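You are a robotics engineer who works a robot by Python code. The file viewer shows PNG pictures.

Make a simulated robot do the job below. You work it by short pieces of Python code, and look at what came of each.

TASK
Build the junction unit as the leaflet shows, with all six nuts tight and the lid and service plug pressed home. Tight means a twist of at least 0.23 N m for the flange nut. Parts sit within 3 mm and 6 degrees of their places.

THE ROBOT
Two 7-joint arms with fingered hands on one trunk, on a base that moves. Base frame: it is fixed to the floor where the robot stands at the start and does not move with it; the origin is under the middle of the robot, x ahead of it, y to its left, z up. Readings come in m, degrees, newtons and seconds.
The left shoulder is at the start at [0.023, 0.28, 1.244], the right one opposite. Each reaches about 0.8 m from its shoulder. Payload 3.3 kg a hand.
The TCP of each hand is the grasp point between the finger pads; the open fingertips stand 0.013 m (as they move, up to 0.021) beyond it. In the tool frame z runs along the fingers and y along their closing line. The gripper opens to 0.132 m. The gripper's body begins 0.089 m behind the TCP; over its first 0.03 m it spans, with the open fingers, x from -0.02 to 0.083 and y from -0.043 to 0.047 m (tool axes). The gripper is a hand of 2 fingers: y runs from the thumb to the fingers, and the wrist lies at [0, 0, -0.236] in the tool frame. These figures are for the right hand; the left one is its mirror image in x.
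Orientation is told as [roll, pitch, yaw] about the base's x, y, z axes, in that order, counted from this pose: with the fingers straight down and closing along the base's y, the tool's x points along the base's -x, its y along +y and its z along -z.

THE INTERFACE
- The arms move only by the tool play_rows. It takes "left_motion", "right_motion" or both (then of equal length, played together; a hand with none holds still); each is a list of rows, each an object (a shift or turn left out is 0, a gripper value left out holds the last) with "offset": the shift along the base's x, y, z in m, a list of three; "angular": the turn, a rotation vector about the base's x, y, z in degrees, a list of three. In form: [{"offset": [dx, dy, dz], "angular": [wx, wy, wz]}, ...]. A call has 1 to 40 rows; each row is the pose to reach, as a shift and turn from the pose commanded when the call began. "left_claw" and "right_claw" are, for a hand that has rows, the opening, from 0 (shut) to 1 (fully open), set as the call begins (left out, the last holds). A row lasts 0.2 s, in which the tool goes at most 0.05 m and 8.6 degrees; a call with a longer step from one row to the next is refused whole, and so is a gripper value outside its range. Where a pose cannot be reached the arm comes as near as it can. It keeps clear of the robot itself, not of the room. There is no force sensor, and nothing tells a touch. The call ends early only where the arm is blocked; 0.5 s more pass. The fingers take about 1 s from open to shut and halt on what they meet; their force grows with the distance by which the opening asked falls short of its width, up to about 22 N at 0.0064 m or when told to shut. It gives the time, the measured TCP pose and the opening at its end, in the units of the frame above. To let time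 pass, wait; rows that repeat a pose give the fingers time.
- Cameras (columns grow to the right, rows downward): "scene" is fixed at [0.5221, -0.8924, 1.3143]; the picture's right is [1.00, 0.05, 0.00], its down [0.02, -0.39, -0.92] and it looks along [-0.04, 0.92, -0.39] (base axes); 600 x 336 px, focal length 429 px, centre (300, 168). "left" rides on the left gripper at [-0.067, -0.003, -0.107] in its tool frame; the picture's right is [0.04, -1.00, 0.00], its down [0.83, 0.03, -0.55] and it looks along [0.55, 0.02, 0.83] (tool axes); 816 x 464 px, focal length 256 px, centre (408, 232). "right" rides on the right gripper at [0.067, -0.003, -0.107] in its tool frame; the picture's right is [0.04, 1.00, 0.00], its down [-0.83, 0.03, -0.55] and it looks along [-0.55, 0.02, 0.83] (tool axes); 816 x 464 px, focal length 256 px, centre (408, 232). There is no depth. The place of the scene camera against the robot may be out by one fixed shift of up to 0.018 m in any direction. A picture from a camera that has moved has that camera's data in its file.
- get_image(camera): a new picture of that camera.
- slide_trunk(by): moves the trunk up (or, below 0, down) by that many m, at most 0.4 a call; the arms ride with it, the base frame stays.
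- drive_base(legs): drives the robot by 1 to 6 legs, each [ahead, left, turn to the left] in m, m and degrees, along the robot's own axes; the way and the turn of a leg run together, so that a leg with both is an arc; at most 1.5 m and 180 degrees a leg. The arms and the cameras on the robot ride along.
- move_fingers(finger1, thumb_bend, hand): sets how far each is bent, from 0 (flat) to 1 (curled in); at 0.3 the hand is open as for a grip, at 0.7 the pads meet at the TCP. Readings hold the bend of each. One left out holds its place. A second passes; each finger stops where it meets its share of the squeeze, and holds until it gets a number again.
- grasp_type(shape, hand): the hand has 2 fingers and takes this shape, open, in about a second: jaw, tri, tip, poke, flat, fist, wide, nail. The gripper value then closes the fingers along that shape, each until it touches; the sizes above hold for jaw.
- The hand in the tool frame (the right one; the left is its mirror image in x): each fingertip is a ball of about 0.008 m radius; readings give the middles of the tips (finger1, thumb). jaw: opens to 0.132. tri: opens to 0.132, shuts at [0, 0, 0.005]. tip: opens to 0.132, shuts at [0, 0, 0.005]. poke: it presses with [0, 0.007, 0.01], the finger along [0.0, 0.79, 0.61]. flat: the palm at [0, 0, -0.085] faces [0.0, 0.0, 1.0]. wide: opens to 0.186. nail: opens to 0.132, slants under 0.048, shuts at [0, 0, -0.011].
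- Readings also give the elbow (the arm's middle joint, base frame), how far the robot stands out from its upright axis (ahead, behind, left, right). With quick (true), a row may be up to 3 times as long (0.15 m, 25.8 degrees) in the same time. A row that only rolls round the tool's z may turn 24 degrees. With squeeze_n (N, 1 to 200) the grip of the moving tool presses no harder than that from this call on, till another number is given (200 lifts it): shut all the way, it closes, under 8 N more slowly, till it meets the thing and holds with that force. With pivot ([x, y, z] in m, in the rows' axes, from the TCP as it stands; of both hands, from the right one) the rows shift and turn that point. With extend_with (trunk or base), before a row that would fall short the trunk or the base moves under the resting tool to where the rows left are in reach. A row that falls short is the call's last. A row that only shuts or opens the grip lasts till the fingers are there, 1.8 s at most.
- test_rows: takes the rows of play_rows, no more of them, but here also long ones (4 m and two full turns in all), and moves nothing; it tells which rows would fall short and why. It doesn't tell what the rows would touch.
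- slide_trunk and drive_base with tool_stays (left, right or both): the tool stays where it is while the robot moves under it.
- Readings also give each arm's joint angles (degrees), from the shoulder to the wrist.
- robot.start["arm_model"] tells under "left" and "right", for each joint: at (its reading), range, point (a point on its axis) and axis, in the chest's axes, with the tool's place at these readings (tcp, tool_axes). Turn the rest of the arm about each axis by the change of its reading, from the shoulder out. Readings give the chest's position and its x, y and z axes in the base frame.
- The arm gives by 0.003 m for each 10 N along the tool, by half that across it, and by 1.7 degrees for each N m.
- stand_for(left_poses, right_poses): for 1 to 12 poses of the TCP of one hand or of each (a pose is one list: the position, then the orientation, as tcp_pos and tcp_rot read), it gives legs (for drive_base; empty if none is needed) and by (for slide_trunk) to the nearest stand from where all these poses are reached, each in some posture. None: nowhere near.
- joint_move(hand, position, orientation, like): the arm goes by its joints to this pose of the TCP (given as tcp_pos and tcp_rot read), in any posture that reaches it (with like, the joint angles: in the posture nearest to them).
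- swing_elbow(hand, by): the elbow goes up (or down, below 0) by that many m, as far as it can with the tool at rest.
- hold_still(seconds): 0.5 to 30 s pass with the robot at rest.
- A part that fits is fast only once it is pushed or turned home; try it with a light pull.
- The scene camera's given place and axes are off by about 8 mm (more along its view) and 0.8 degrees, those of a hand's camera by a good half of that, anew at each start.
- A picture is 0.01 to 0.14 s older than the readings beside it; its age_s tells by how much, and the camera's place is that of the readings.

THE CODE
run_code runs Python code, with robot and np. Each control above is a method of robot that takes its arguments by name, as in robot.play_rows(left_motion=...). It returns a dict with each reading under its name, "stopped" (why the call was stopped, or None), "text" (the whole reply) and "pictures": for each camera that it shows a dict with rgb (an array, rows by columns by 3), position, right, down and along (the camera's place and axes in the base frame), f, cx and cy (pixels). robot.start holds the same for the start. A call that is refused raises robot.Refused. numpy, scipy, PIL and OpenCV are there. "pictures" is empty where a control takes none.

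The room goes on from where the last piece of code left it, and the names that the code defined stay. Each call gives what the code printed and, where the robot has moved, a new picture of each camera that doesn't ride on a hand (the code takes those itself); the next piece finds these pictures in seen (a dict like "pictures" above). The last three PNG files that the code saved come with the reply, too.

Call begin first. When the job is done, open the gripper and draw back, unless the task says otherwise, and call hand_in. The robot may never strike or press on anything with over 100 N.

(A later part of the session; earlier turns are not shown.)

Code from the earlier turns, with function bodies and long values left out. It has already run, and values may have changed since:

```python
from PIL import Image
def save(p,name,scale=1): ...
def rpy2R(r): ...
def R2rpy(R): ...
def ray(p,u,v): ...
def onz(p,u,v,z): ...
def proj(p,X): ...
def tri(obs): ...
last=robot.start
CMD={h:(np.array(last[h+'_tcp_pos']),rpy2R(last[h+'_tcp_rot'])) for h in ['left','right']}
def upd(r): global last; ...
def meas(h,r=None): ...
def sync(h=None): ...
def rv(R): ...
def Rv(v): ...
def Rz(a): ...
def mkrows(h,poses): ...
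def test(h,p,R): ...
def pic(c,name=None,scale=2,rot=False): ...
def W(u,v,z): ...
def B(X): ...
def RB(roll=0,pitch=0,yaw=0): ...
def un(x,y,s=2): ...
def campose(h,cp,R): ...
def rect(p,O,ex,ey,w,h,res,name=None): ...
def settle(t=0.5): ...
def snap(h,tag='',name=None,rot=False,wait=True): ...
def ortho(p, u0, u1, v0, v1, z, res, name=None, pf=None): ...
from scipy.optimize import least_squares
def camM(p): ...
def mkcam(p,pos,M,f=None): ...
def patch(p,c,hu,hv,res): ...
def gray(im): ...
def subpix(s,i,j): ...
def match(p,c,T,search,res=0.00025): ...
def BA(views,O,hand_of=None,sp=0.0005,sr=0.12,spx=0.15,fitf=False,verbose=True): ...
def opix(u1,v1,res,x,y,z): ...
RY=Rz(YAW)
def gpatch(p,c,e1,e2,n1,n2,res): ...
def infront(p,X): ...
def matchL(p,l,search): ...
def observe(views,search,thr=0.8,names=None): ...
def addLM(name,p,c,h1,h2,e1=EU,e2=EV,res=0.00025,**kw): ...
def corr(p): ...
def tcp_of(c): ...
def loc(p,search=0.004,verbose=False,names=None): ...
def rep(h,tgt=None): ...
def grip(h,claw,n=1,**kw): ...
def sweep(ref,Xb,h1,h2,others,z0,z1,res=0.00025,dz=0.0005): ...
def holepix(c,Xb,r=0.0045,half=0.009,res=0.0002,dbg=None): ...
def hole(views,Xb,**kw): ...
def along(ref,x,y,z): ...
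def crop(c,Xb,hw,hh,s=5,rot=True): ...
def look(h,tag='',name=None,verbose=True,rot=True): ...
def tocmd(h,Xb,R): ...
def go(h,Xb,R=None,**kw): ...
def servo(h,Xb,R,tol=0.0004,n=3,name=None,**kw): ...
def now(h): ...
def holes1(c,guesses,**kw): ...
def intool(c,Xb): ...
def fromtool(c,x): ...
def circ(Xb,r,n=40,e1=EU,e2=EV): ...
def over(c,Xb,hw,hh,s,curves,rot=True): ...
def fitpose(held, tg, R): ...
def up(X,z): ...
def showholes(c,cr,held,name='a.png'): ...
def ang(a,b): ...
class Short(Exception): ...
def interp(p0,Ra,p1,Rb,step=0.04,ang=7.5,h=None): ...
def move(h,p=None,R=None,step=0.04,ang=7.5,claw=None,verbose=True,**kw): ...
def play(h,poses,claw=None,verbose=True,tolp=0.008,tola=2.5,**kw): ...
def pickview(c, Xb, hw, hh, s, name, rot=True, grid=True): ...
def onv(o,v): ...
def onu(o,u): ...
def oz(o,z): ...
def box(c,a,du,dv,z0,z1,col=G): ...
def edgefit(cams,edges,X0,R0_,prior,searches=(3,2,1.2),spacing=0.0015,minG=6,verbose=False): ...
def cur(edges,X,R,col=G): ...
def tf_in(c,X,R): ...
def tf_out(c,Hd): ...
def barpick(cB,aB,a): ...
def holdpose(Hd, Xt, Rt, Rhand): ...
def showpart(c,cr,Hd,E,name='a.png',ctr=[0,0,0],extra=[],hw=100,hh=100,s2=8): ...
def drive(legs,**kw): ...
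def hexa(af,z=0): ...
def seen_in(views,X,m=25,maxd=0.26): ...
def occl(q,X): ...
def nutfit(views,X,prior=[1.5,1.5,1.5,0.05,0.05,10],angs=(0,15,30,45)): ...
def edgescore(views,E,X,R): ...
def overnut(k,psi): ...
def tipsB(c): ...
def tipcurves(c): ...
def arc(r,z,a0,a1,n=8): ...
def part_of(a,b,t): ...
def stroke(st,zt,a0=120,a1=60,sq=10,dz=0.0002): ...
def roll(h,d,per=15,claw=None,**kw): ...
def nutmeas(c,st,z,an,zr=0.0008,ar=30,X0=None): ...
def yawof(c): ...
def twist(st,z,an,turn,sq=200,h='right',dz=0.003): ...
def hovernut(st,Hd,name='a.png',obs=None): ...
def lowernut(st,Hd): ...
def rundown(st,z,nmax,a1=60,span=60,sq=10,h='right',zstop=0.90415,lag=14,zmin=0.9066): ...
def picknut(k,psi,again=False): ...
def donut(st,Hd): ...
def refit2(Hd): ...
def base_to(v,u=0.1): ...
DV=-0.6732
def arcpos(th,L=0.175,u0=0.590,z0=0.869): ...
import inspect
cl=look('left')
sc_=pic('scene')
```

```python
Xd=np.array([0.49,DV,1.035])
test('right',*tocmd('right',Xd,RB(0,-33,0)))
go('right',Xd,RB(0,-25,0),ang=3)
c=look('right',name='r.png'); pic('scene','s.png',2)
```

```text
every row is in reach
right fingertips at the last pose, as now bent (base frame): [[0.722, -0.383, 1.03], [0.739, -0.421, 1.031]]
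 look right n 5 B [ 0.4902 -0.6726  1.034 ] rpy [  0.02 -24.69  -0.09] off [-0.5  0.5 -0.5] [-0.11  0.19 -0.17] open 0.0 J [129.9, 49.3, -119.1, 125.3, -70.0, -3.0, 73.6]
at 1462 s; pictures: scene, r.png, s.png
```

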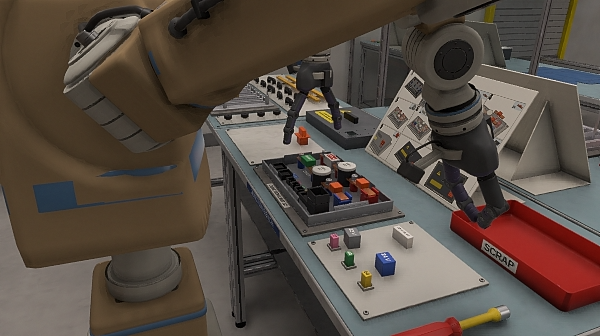

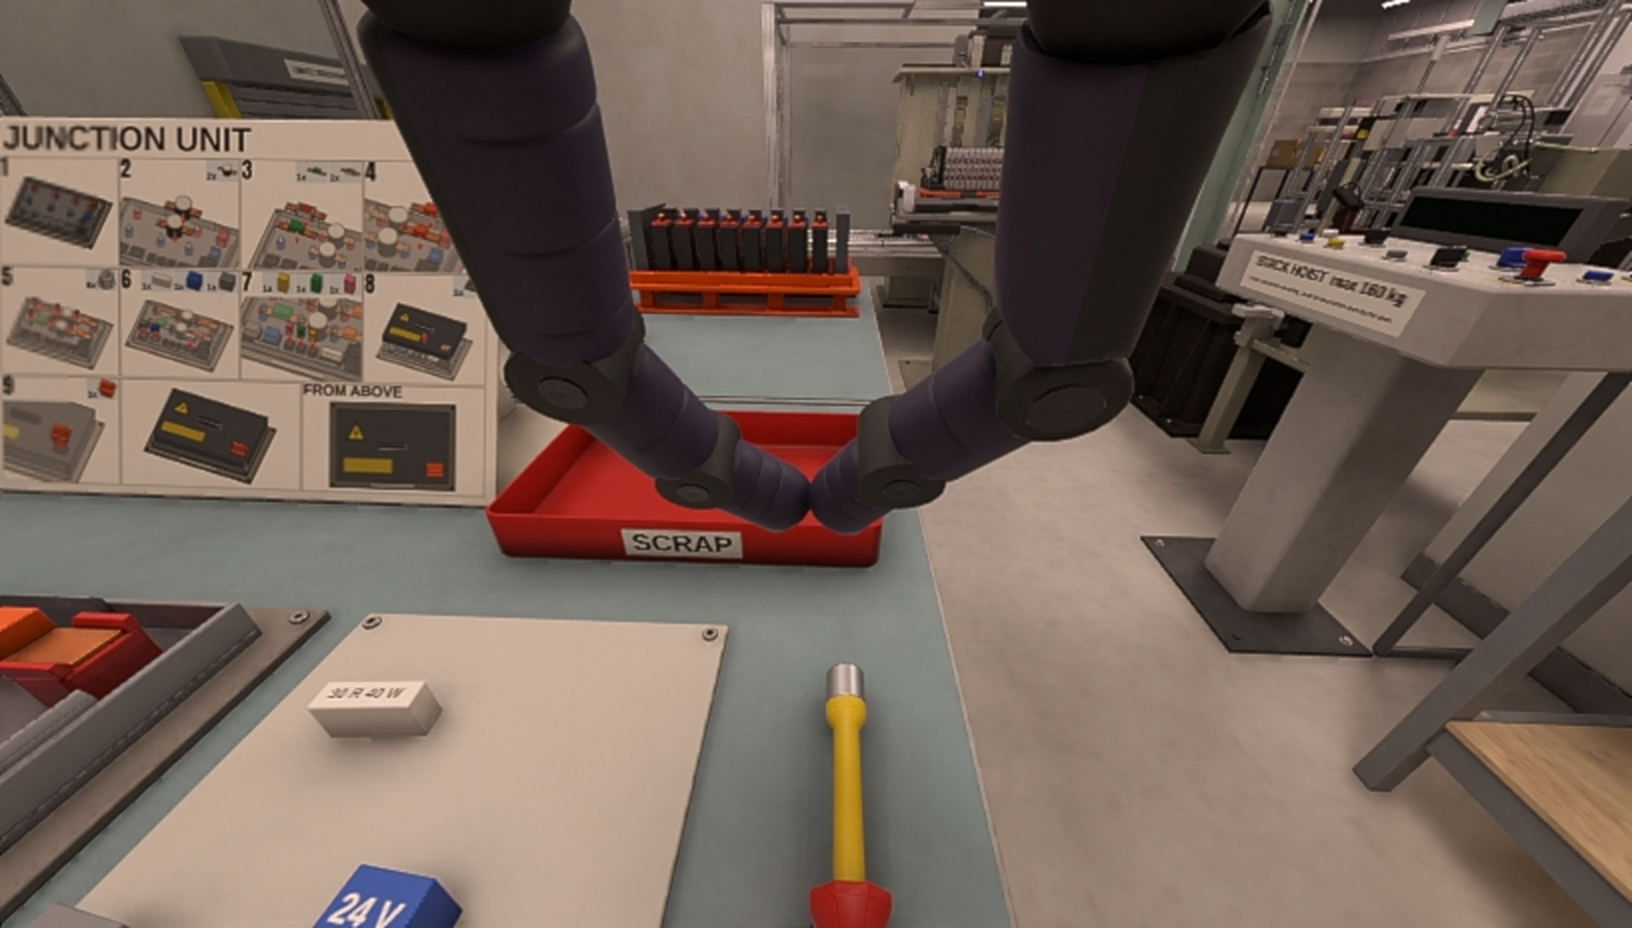

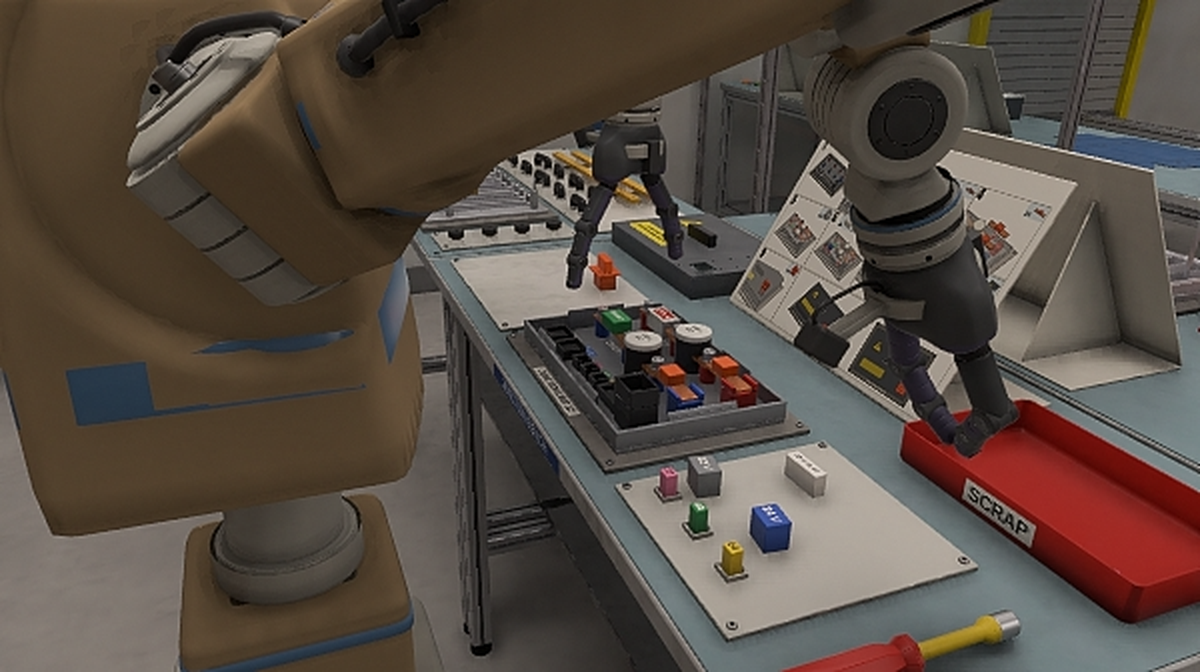

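```python
go('right',np.array([0.45,DV,0.99]),RB(0,0,0),claw=1.0,squeeze_n=200)
cD1=look('right',name='r.png')
ortho(cD1,0.32,0.62,DV-0.08,DV+0.08,0.869,0.0003,'o.png');
```

```text
look right n 9 B [ 0.4506 -0.6725  0.9912] rpy [ 0.23 -0.24  0.29] off [0.2 1.3 0.8] [ 0.12 -0.05  0.13] open 0.1314 J [123.8, 40.9, -122.2, 108.0, -73.0, 19.7, 63.4]
at 1464 s; pictures: scene, r.png, o.png
```

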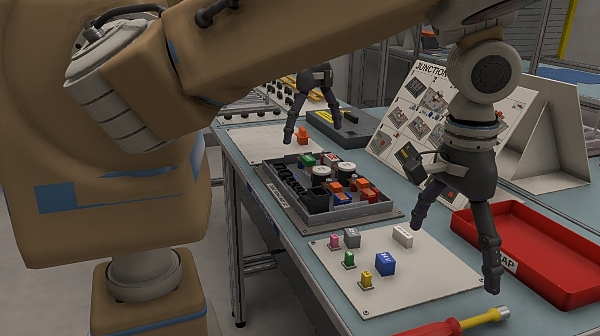

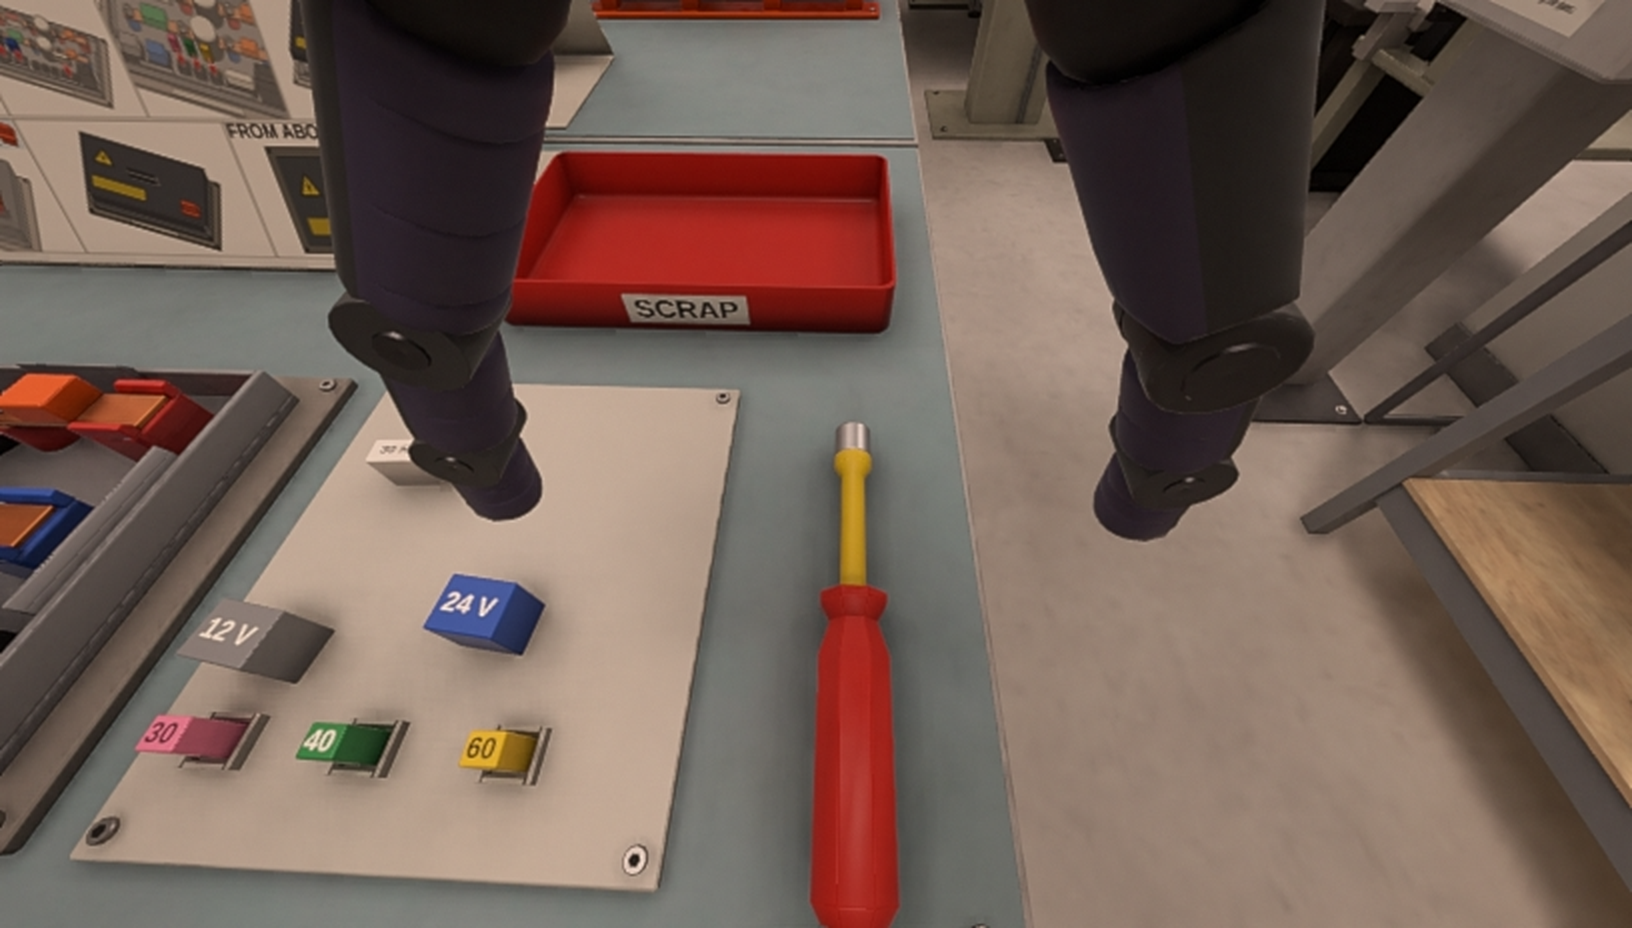

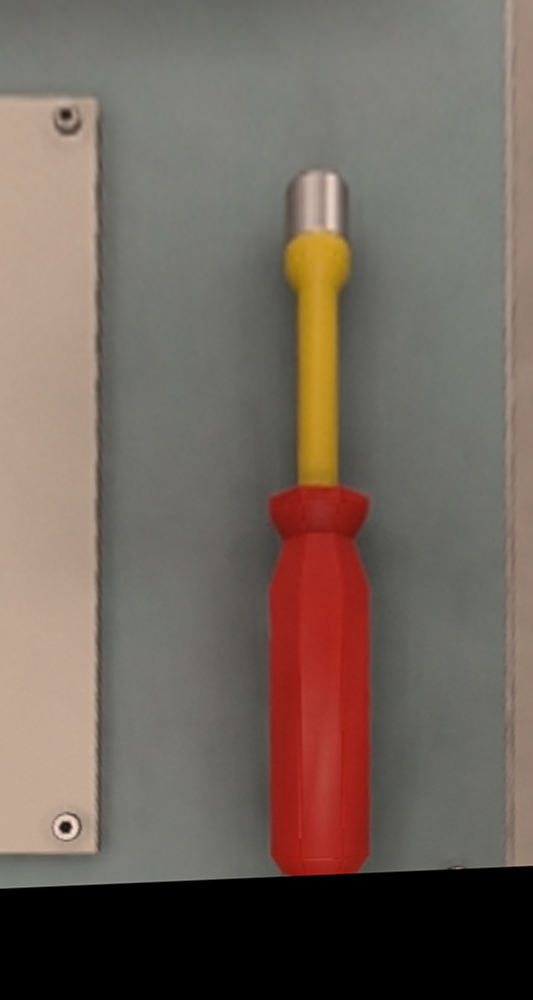

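```python
DV2=-0.689
RH=RB(0,84,180)
print(RY.T@RH)
poses=[list(map(float,W(u,DV2,z)))+list(map(float,R2rpy(RH))) for u,z in [(0.33,0.90),(0.396,0.871),(0.396,0.95)]]
r=robot.stand_for(right_poses=poses); print(r['text'])
test('right',W(0.396,DV2,0.95),RH)
test('right',W(0.40,DV2,0.99),RB(0,0,170))
```

```text
[[ 0.1045 -0.      0.9945]
 [-0.     -1.     -0.    ]
 [ 0.9945  0.     -0.1045]]
legs: []
by: 0.0
right hand would fall short: row 1 (row 1: the arm would meet the robot's body; short by 0.036 m and 94.0 degrees; another posture of the arm reaches the last pose; with extend_with the robot looks for a place from which the rows are in reach)
right fingertips at the last pose, as now bent (base frame): [[0.685, -0.522, 0.95], [0.621, -0.388, 0.95]]
every row is in reach
right fingertips at the last pose, as now bent (base frame): [[0.672, -0.527, 0.985], [0.634, -0.383, 0.986]]
at 1464 s; pictures: scene
```

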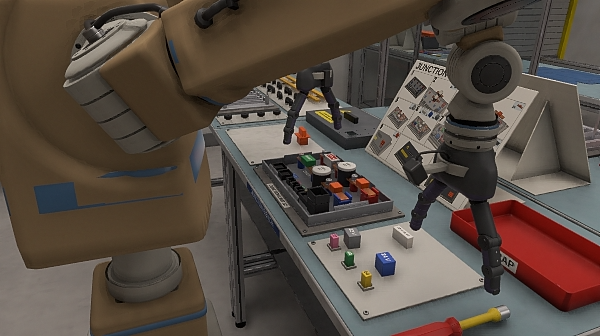

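```python
go('right',np.array([0.45,DV2,1.02]),RB(0,0,0),claw=0.5)
roll('right',180,per=22)
c=look('right',name='r.png',rot=False)
def testpath(h,poses):
    r=robot.test_rows(**{h+'_motion':mkrows(h,poses)}); print(r['text']); return r
path=[(W(0.45-0.05*p/84,DV2,1.02-0.07*p/84),RB(0,p,180)) for p in np.arange(7,85,7)]
path+=[(W(0.396,DV2,z),RH) for z in (0.92,0.89,0.871)]
testpath('right',path);
```

```text
look right n 6 B [ 0.449  -0.6907  1.0184] rpy [  0.08  -0.36 179.59] off [-0.8 -0.4 -0.8] [ 0.04  0.31 -0.28] open 0.0656 J [134.3, 38.9, -133.4, 107.3, -68.0, 27.0, -118.2]
right hand would fall short: row 5, 6, 7, 8, 9, 10, 11, 12, 13, 14, 15 (row 5: joint 4 at its end (1 is at the shoulder); short by 0.006 m and 6.0 degrees; another posture of the arm reaches the last pose; with extend_with the robot looks for a place from which the rows are in reach)
right fingertips at the last pose, as now bent (base frame): [[0.671, -0.492, 0.871], [0.637, -0.418, 0.871]]
at 1467 s; pictures: scene, r.png
```

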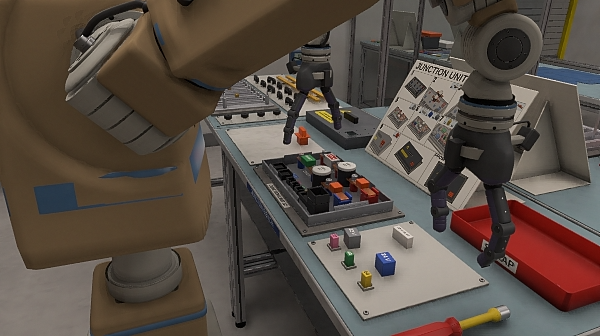

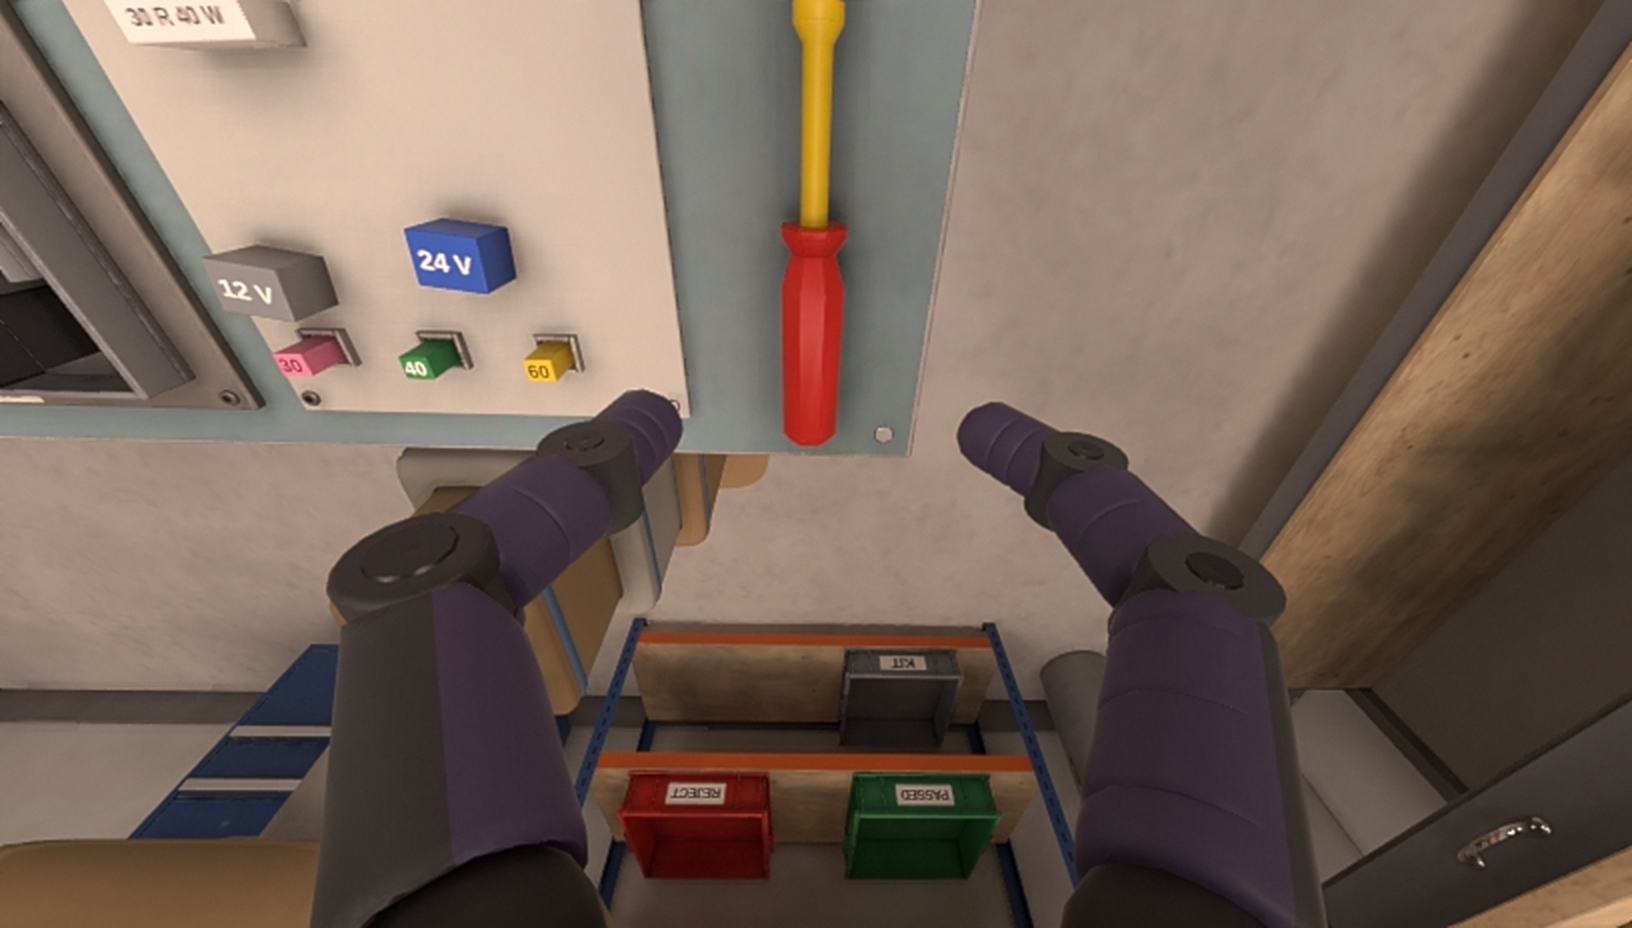

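```python
for px in [(640,620),(990,625),(1060,655),(1220,520),(330,645),(130,835)]:
    print(px, oz((c,px[0]/2,px[1]/2),0.0), oz((c,px[0]/2,px[1]/2),0.8))
print(B(last['chest position']), last['stands out'])
cD2=c
ortho(cD2,0.32,0.62,DV-0.08,DV+0.08,0.869,0.0003,'o.png');
```

```text
(640, 620) [-0.8899 -0.1504  0.    ] [ 0.1111 -0.5337  0.8   ]
(990, 625) [-0.8898 -1.3213  0.    ] [ 0.1111 -0.8681  0.8   ]
(1060, 655) [-1.0474 -1.6069  0.    ] [ 0.0661 -0.9496  0.8   ]
(1220, 520) [-0.4141 -1.8812  0.    ] [ 0.247 -1.028  0.8  ]
(330, 645) [-1.045  0.935  0.   ] [ 0.0668 -0.2237  0.8   ]
(130, 835) [-2.6247  2.7141  0.    ] [-0.3844  0.2844  0.8   ]
[ 0.072  -0.3604  1.2243] [0.476, 0.303, 0.361, 0.524]
at 1467 s; pictures: o.png
```

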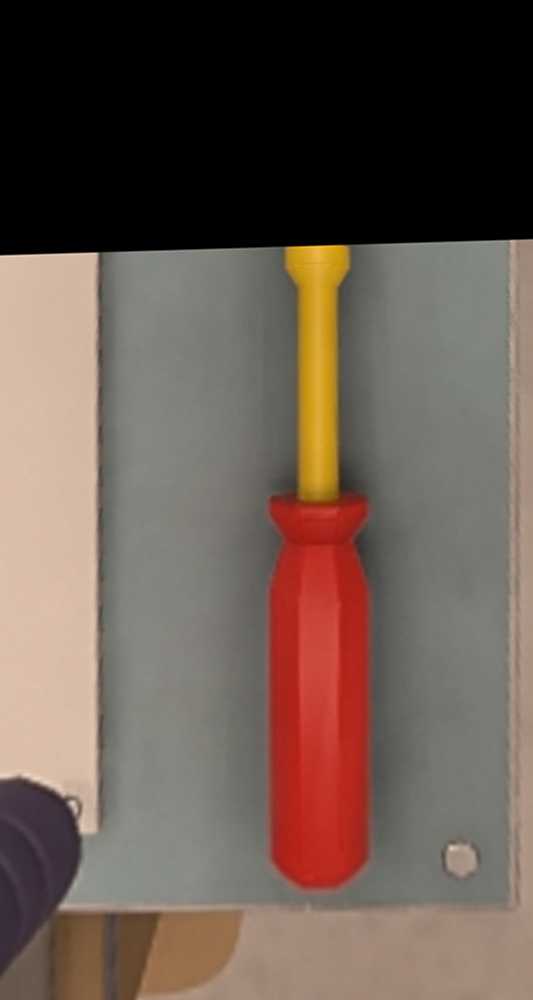

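```python
drive([[-0.22,0,0]])
Xs=B(CMD['right'][0]); print(Xs)
path=[(W(*(Xs+(np.array([0.37,DV2,0.95])-Xs)*p/84)),RB(0,p,180)) for p in np.arange(7,85,7)]
path+=[(W(0.396,DV2,z),RH) for z in (0.92,0.89,0.871)]
testpath('right',path);
```

```text
drive None base [-0.1602 -0.3648] 25.5
[ 0.2258 -0.6917  1.02  ]
right hand would fall short: row 9, 10, 11, 12, 13, 14, 15 (row 9: joint 7 at its end (1 is at the shoulder); short by 0.003 m and 2.0 degrees; another posture of the arm reaches the last pose; with extend_with the robot looks for a place from which the rows are in reach)
right fingertips at the last pose, as now bent (base frame): [[0.672, -0.492, 0.869], [0.637, -0.418, 0.869]]
at 1470 s; pictures: scene
```

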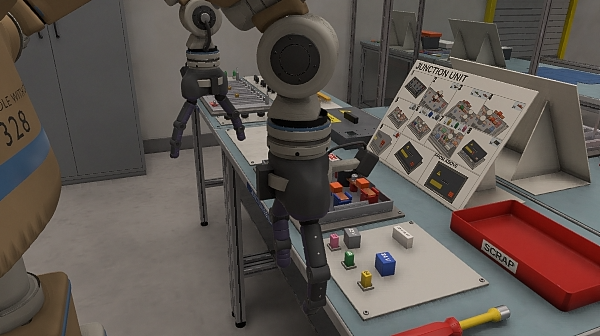

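```python
def FK(h,q,chest=None):
    m=robot.start['arm_model'][h]; Rr_=np.eye(3); t=np.zeros(3); pts=[]
    for k in range(7):
        a=np.array(m['axis'][k]); a/=np.linalg.norm(a); p=np.array(m['point'][k]); pts.append(Rr_@p+t)
        Rk=Rv(a*(q[k]-m['at'][k])); t=Rr_@(p-Rk@p)+t; Rr_=Rr_@Rk
    cp_,Rc=chest or (np.array(last['chest position']),np.array(last['chest axes']).T)
    return cp_+Rc@(Rr_@np.array(m['tcp'])+t), Rc@Rr_@np.array(m['tool_axes']).T, [cp_+Rc@p for p in pts]
p_,R_,pts=FK('right',last['right_joint angles']); print(p_,last['right_tcp_pos'],rv(R_@meas('right')[1].T),pts[3],last['right_elbow'])
def IK(h,p,R,q0,chest=None,w=1e-3):
    rg=np.array(robot.start['arm_model'][h]['range']); q0=np.clip(q0,rg[:,0]+2.1,rg[:,1]-2.1)
    def res(q):
        a,b,_=FK(h,q,chest); return np.r_[(a-p)*1000,rv(b@R.T)*3,w*(q-q0)]
    s=least_squares(res,q0,bounds=(rg[:,0]+2,rg[:,1]-2)); return s.x,np.linalg.norm(s.fun[:6])
rng=np.random.default_rng(0); rg=np.array(robot.start['arm_model']['right']['range'])
sol=[]
for k in range(40):
    q,e=IK('right',W(0.396,DV2,0.871),RH,rng.uniform(rg[:,0],rg[:,1]))
    if e<1: sol.append(q)
for q in sorted(sol,key=lambda q:q[6]): print(np.round(q),B(FK('right',q)[2][3]))
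```

```text
[ 0.4918 -0.5328  1.021 ] [0.497, -0.5315, 1.02] [ 0.1093 -0.1292 -0.0422] [ 0.3901 -0.7086  1.3747] [0.3889, -0.7081, 1.3753]
[ 60. -21. 140.  74. -77. -57.  17.] [ 0.0913 -0.5525  1.0631]
[ 60. -21. 140.  74. -77. -57.  17.] [ 0.0913 -0.5525  1.0631]
[  4.  -6.  21.  86. -20.  -5.  83.] [-0.0946 -0.6226  0.9361]
[  3.  -4.  19.  86. -18.  -5.  85.] [-0.0973 -0.6301  0.9353]
[ 1.  4.  7. 87. -7. -3. 94.] [-0.105  -0.6655  0.9352]
[  2.  15. -10.  87.   9.  -3. 106.] [-0.1033 -0.7141  0.9435]
[ 20.  38. -61.  83.  44. -14. 136.] [-0.0434 -0.8024  0.9988]
[ 30.  42. -80.  81.  53. -21. 145.] [-0.0156 -0.8127  1.0203]
[ 31.  42. -82.  81.  54. -21. 146.] [-0.0126 -0.8133  1.0226]
[  47.   41. -111.   78.   64.  -32.  158.] [ 0.0283 -0.8119  1.0526]
at 1470 s; pictures: none, as the robot has not moved
```

```python
roll('right',-240,per=22); settle(); print(last['right_joint angles'])
def RP(p,psi): return RY@Rv(np.array([0,-p,0.]))@RY.T@RB(0,0,psi)
print(rv(RP(84,-180)@RH.T))
Xs=B(CMD['right'][0]); Xe=np.array([0.33,DV2,0.95])
N=26
path=[(W(*(Xs+(Xe-Xs)*s)),RP(84*s,-60-120*s)) for s in np.arange(1,N+1)/N]
testpath('right',path+[(W(0.396,DV2,z),RH) for z in (0.92,0.89,0.871)]);
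q=np.array(last['right_joint angles'],float)
for p_,R_ in path[::3]+[path[-1]]:
    q,e=IK('right',p_,R_,q,w=0.02); print(np.round(q),round(e,1))
```

```text
[129.1, 41.7, -124.6, 105.8, -75.5, 24.7, 119.6]
[-0. -0.  0.]
right hand would fall short: row 10, 11, 12, 13, 14, 15, 16, 17 (row 10: joint 7 at its end (1 is at the shoulder); short by 0.004 m and 5.0 degrees; another posture of the arm reaches the last pose; with extend_with the robot looks for a place from which the rows are in reach)
right fingertips at the last pose, as now bent (base frame): [[0.672, -0.492, 0.869], [0.637, -0.418, 0.869]]
[ 129.   43. -124.  108.  -74.   20.  125.] 0.0
[ 128.   48. -123.  117.  -71.    8.  144.] 0.0
[ 127.   53. -122.  125.  -68.   -6.  161.] 0.0
[ 93.  62. -83. 129. -82. -22. 170.] 6.1
[ 53.  64. -43. 133. -82. -39. 170.] 13.4
[ 27.  52. -17. 134. -82. -56. 170.] 4.6
[ -2.  36.  -1. 133. -30. -61. 119.] 0.1
[-10.  20.   1. 128.  -4. -45.  95.] 0.0
[-12.  13.   1. 120.  -0. -26.  99.] 0.0
[-12.  12.   2. 116.   0. -19. 102.] 0.0
at 1473 s; pictures: scene
```

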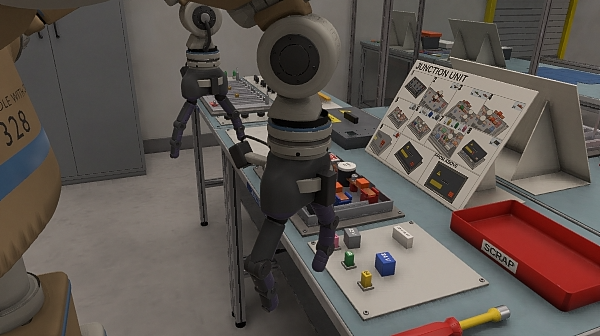

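```python
N=14
pa=[(W(*(Xs+(Xe-Xs)*s)),RP(84*s,-60)) for s in np.arange(1,N+1)/N]
testpath('right',pa)
pb=[(W(*Xe),RP(84,psi)) for psi in np.arange(-80,-181,-20)]
testpath('right',pa+pb+[(W(0.396,DV2,z),RH) for z in (0.92,0.89,0.871)]);
q=np.array(last['right_joint angles'],float)
for p_,R_ in pa+pb:
    q,e=IK('right',p_,R_,q,w=0.02); print(np.round(q),round(e,1))
```

```text
every row is in reach
right fingertips at the last pose, as now bent (base frame): [[0.589, -0.462, 0.984], [0.6, -0.503, 0.913]]
every row is in reach
right fingertips at the last pose, as now bent (base frame): [[0.672, -0.492, 0.869], [0.637, -0.418, 0.869]]
[ 129.   45. -124.  111.  -73.   17.  122.] 0.0
[ 129.   48. -124.  116.  -70.    9.  125.] 0.0
[ 129.   50. -124.  121.  -68.    1.  128.] 0.0
[ 128.   53. -124.  126.  -66.   -8.  130.] 0.0
[ 126.   55. -125.  130.  -63.  -17.  130.] 0.0
[ 123.   56. -126.  133.  -61.  -27.  130.] 0.0
[ 119.   58. -127.  135.  -56.  -38.  127.] 0.0
[ 114.   61. -127.  135.  -48.  -48.  120.] 0.0
[ 106.   66. -128.  135.  -30.  -57.  101.] 0.0
[  92.   69. -129.  134.   14.  -61.   61.] 0.1
[  76.   65. -129.  130.   53.  -57.   29.] 0.1
[  67.   59. -127.  125.   71.  -50.   17.] 0.0
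[  61.   55. -127.  119.   80.  -44.   14.] 0.0
[  52.   53. -119.  111.   82.  -37.   13.] 0.0
[  51.   53. -117.  111.   81.  -36.   33.] 0.0
[  50.   53. -116.  111.   80.  -36.   52.] 0.0
[  49.   54. -114.  111.   79.  -36.   72.] 0.0
[  48.   54. -112.  111.   79.  -35.   92.] 0.0
[  47.   54. -111.  112.   78.  -35.  112.] 0.0
[  46.   54. -109.  112.   77.  -34.  132.] 0.0
at 1473 s; pictures: scene
```

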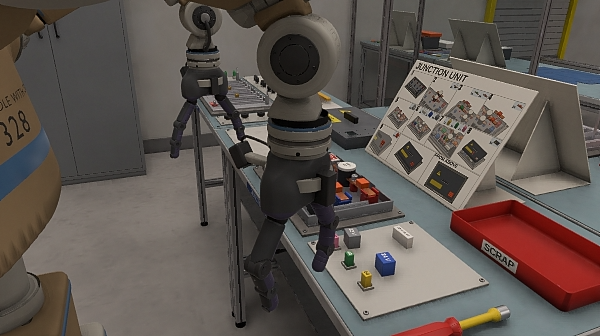

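```python
play('right',pa+pb)
c=look('right',name='r.png',rot=False); pic('scene','s.png',2);
```

```text
right t 1478.2 B [ 0.3293 -0.6887  0.9482] rpy [   0.8   84.  -179.3] err [-0.7  0.3 -1.8] [-0.1 -0.  -0.1] open 0.0657 J [28.0, 54.8, -84.6, 113.7, 66.8, -30.0, 126.2]
 look right n 5 B [ 0.3311 -0.6891  0.9494] rpy [   0.89   84.   -179.3 ] off [ 1.1 -0.1 -0.6] [-0.09  0.   -0.19] open 0.0657 J [28.1, 54.8, -84.6, 113.7, 66.8, -30.0, 126.1]
at 1479 s; pictures: scene, r.png, s.png
```

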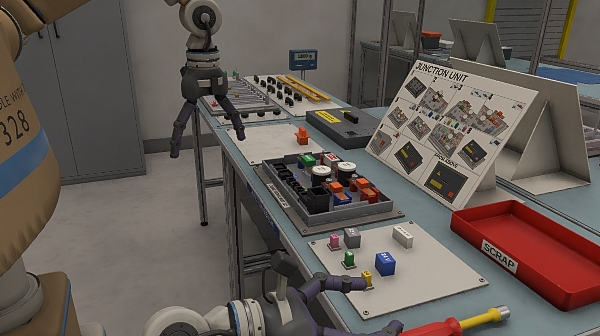

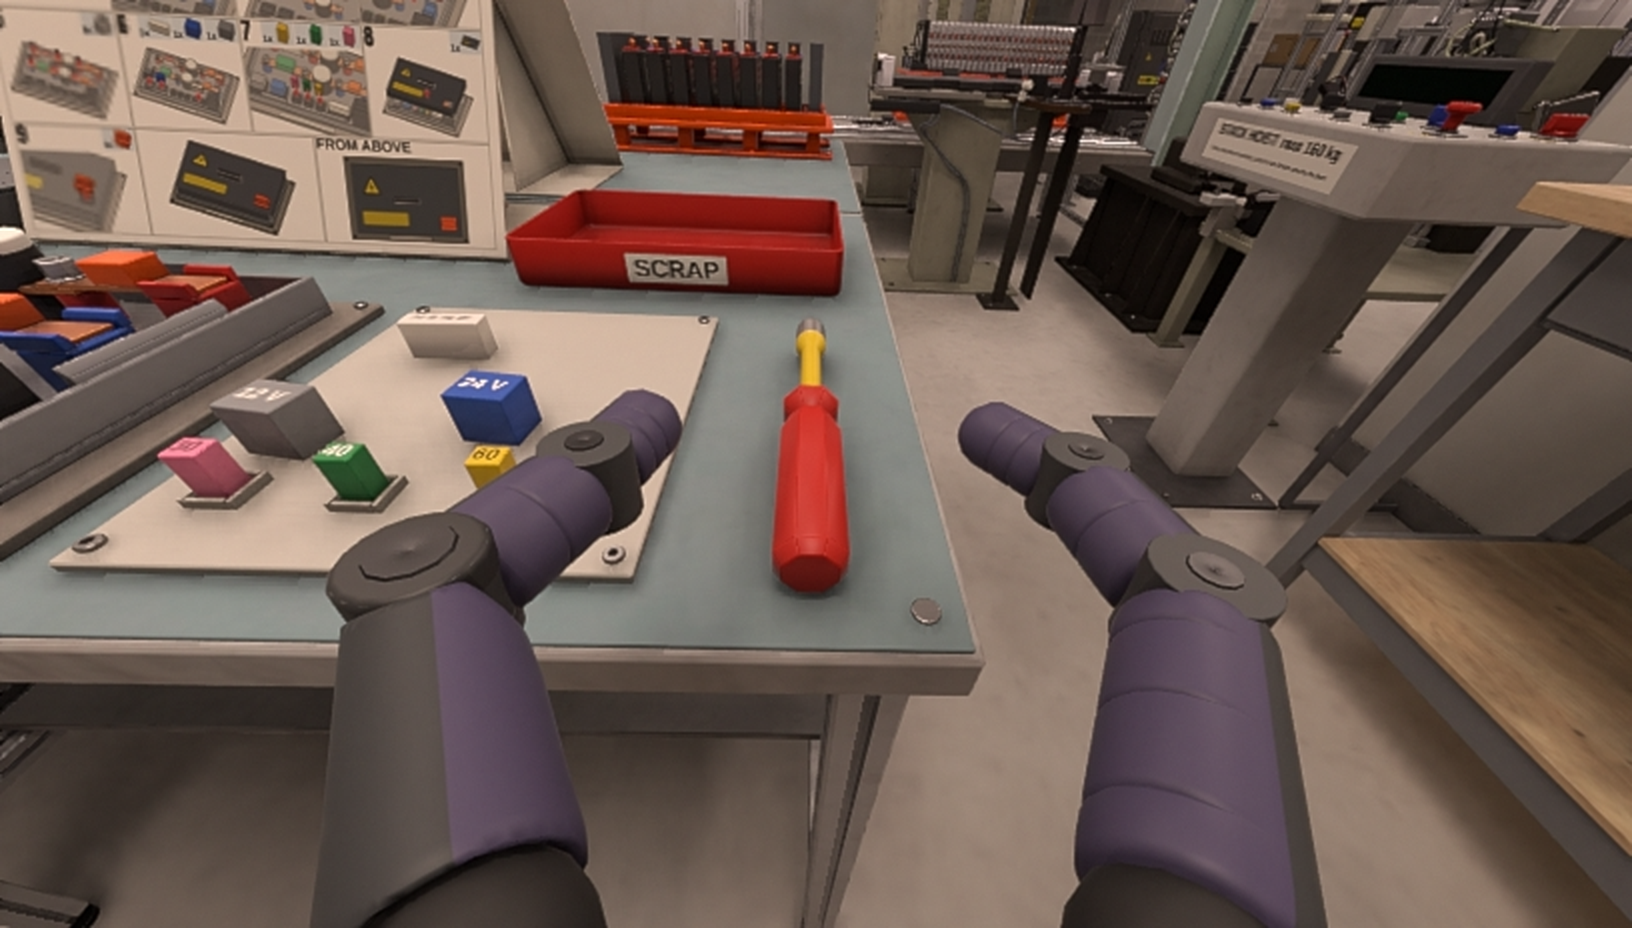

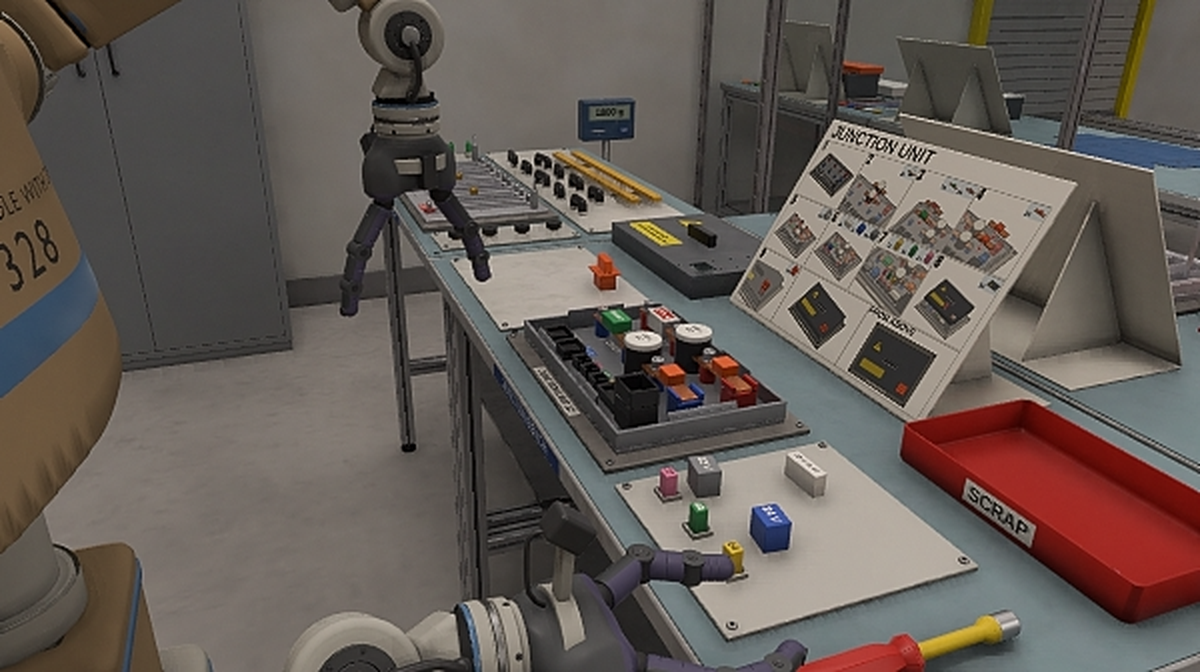

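```python
print(oz((c,400,325),0.854), oz((c,463,305),0.856), oz((c,405,284),0.869))
c=servo('right',np.array([0.394,DV2,0.895]),RH,claw=0.38,n=2)
c=servo('right',np.array([0.394,DV2,0.876]),RH,n=2,step=0.007)
Image.fromarray(c['rgb']).resize((1632,928),Image.LANCZOS).save('r.png'); pic('scene','s.png',2);
```

```text
[ 0.3337 -0.6858  0.854 ] [ 0.3499 -0.7332  0.856 ] [ 0.3583 -0.6888  0.869 ]
 look right n 2 B [ 0.3943 -0.69    0.8972] rpy [ -2.02  83.94 178.22] off [ 1.4 -1.1  1.6] [0.12 0.06 0.04] open 0.0496 J [33.1, 46.1, -84.0, 90.0, 54.8, -25.3, 142.8]
 look right n 1 B [ 0.3934 -0.6885  0.894 ] rpy [ -1.88  84.05 178.34] off [ 0.7 -0.6  0.6] [0.31 0.01 0.25] open 0.0496 J [32.9, 45.5, -84.0, 89.3, 55.0, -25.0, 142.8]
 look right n 1 B [ 0.3931 -0.6893  0.8754] rpy [   4.16   84.14 -176.02] off [-0.2 -0.9  0. ] [-0.11 -0.15  0.09] open 0.0496 J [31.3, 42.7, -83.7, 84.0, 55.8, -22.7, 143.5]
 look right n 1 B [ 0.3953 -0.6887  0.8752] rpy [ -3.11  83.83 176.72] off [ 1.1 -0.6 -0.8] [ 0.22  0.02 -0.1 ] open 0.0496 J [31.4, 42.8, -83.4, 84.2, 55.0, -23.0, 144.4]
at 1484 s; pictures: scene, r.png, s.png
```

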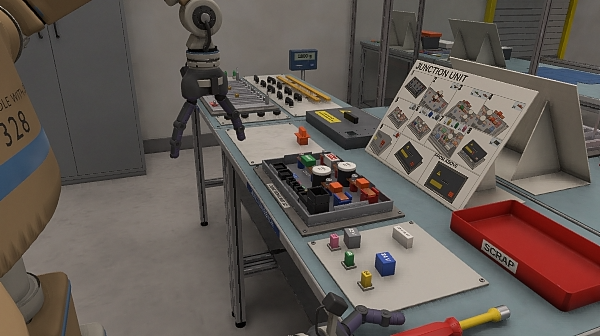

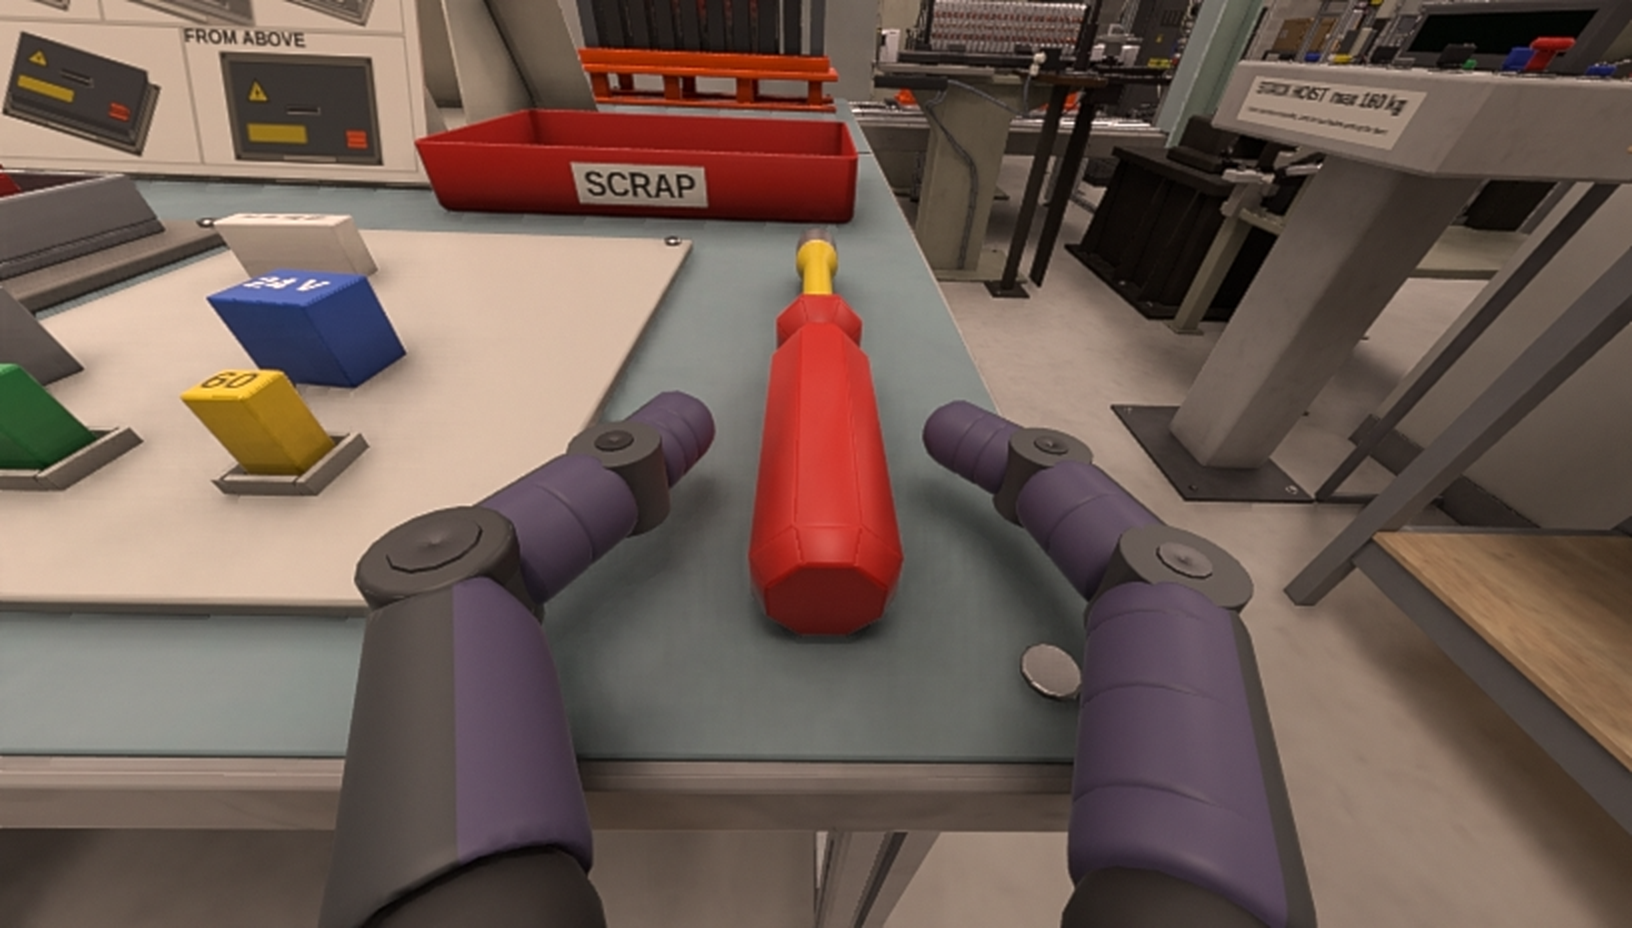

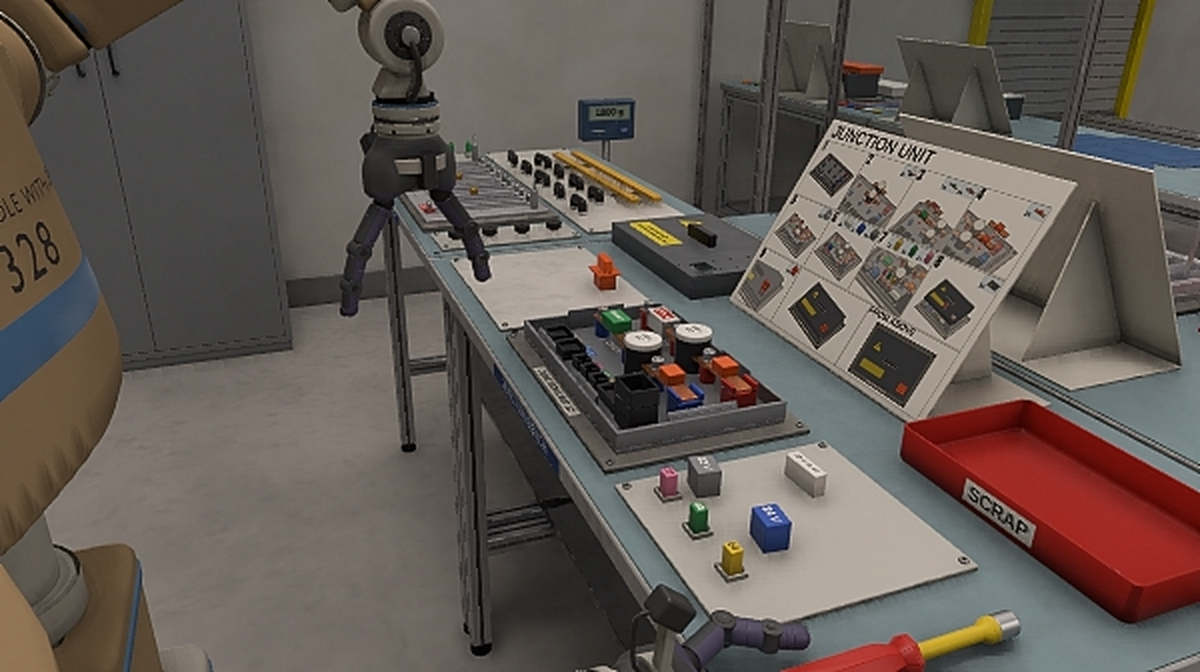

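```python
cD3=c
c=servo('right',np.array([0.395,DV2,0.8695]),RH,n=2,step=0.004,tol=0.0008)
cD4=c
grip('right',0.0,squeeze_n=200); 
cD5=look('right',name='r.png',rot=False); print(last['right_fingertips'])
```

```text
look right n 1 B [ 0.395  -0.6879  0.8696] rpy [   2.71   84.04 -177.  ] off [ 1.1  0.5 -0.7] [-0.06 -0.03  0.21] open 0.0496 J [31.0, 42.2, -83.5, 82.4, 55.1, -21.5, 144.6]
 look right n 1 B [ 0.3944 -0.6899  0.8694] rpy [ -2.61  84.23 177.2 ] off [ 0.5 -0.4 -0.7] [ 0.2  -0.27  0.01] open 0.0496 J [30.8, 42.0, -83.2, 82.2, 55.4, -21.7, 144.9]
 look right n 1 B [ 0.3947 -0.6898  0.8694] rpy [ -2.54  84.23 177.28] off [ 0.8 -0.3 -0.8] [ 0.2  -0.27  0.01] open 0.0257 J [30.8, 42.0, -83.2, 82.2, 55.4, -21.7, 144.9]
[[-0.0001, 0.0202, 0.0048], [-0.0002, -0.0197, 0.004]]
at 1488 s; pictures: scene, r.png
```

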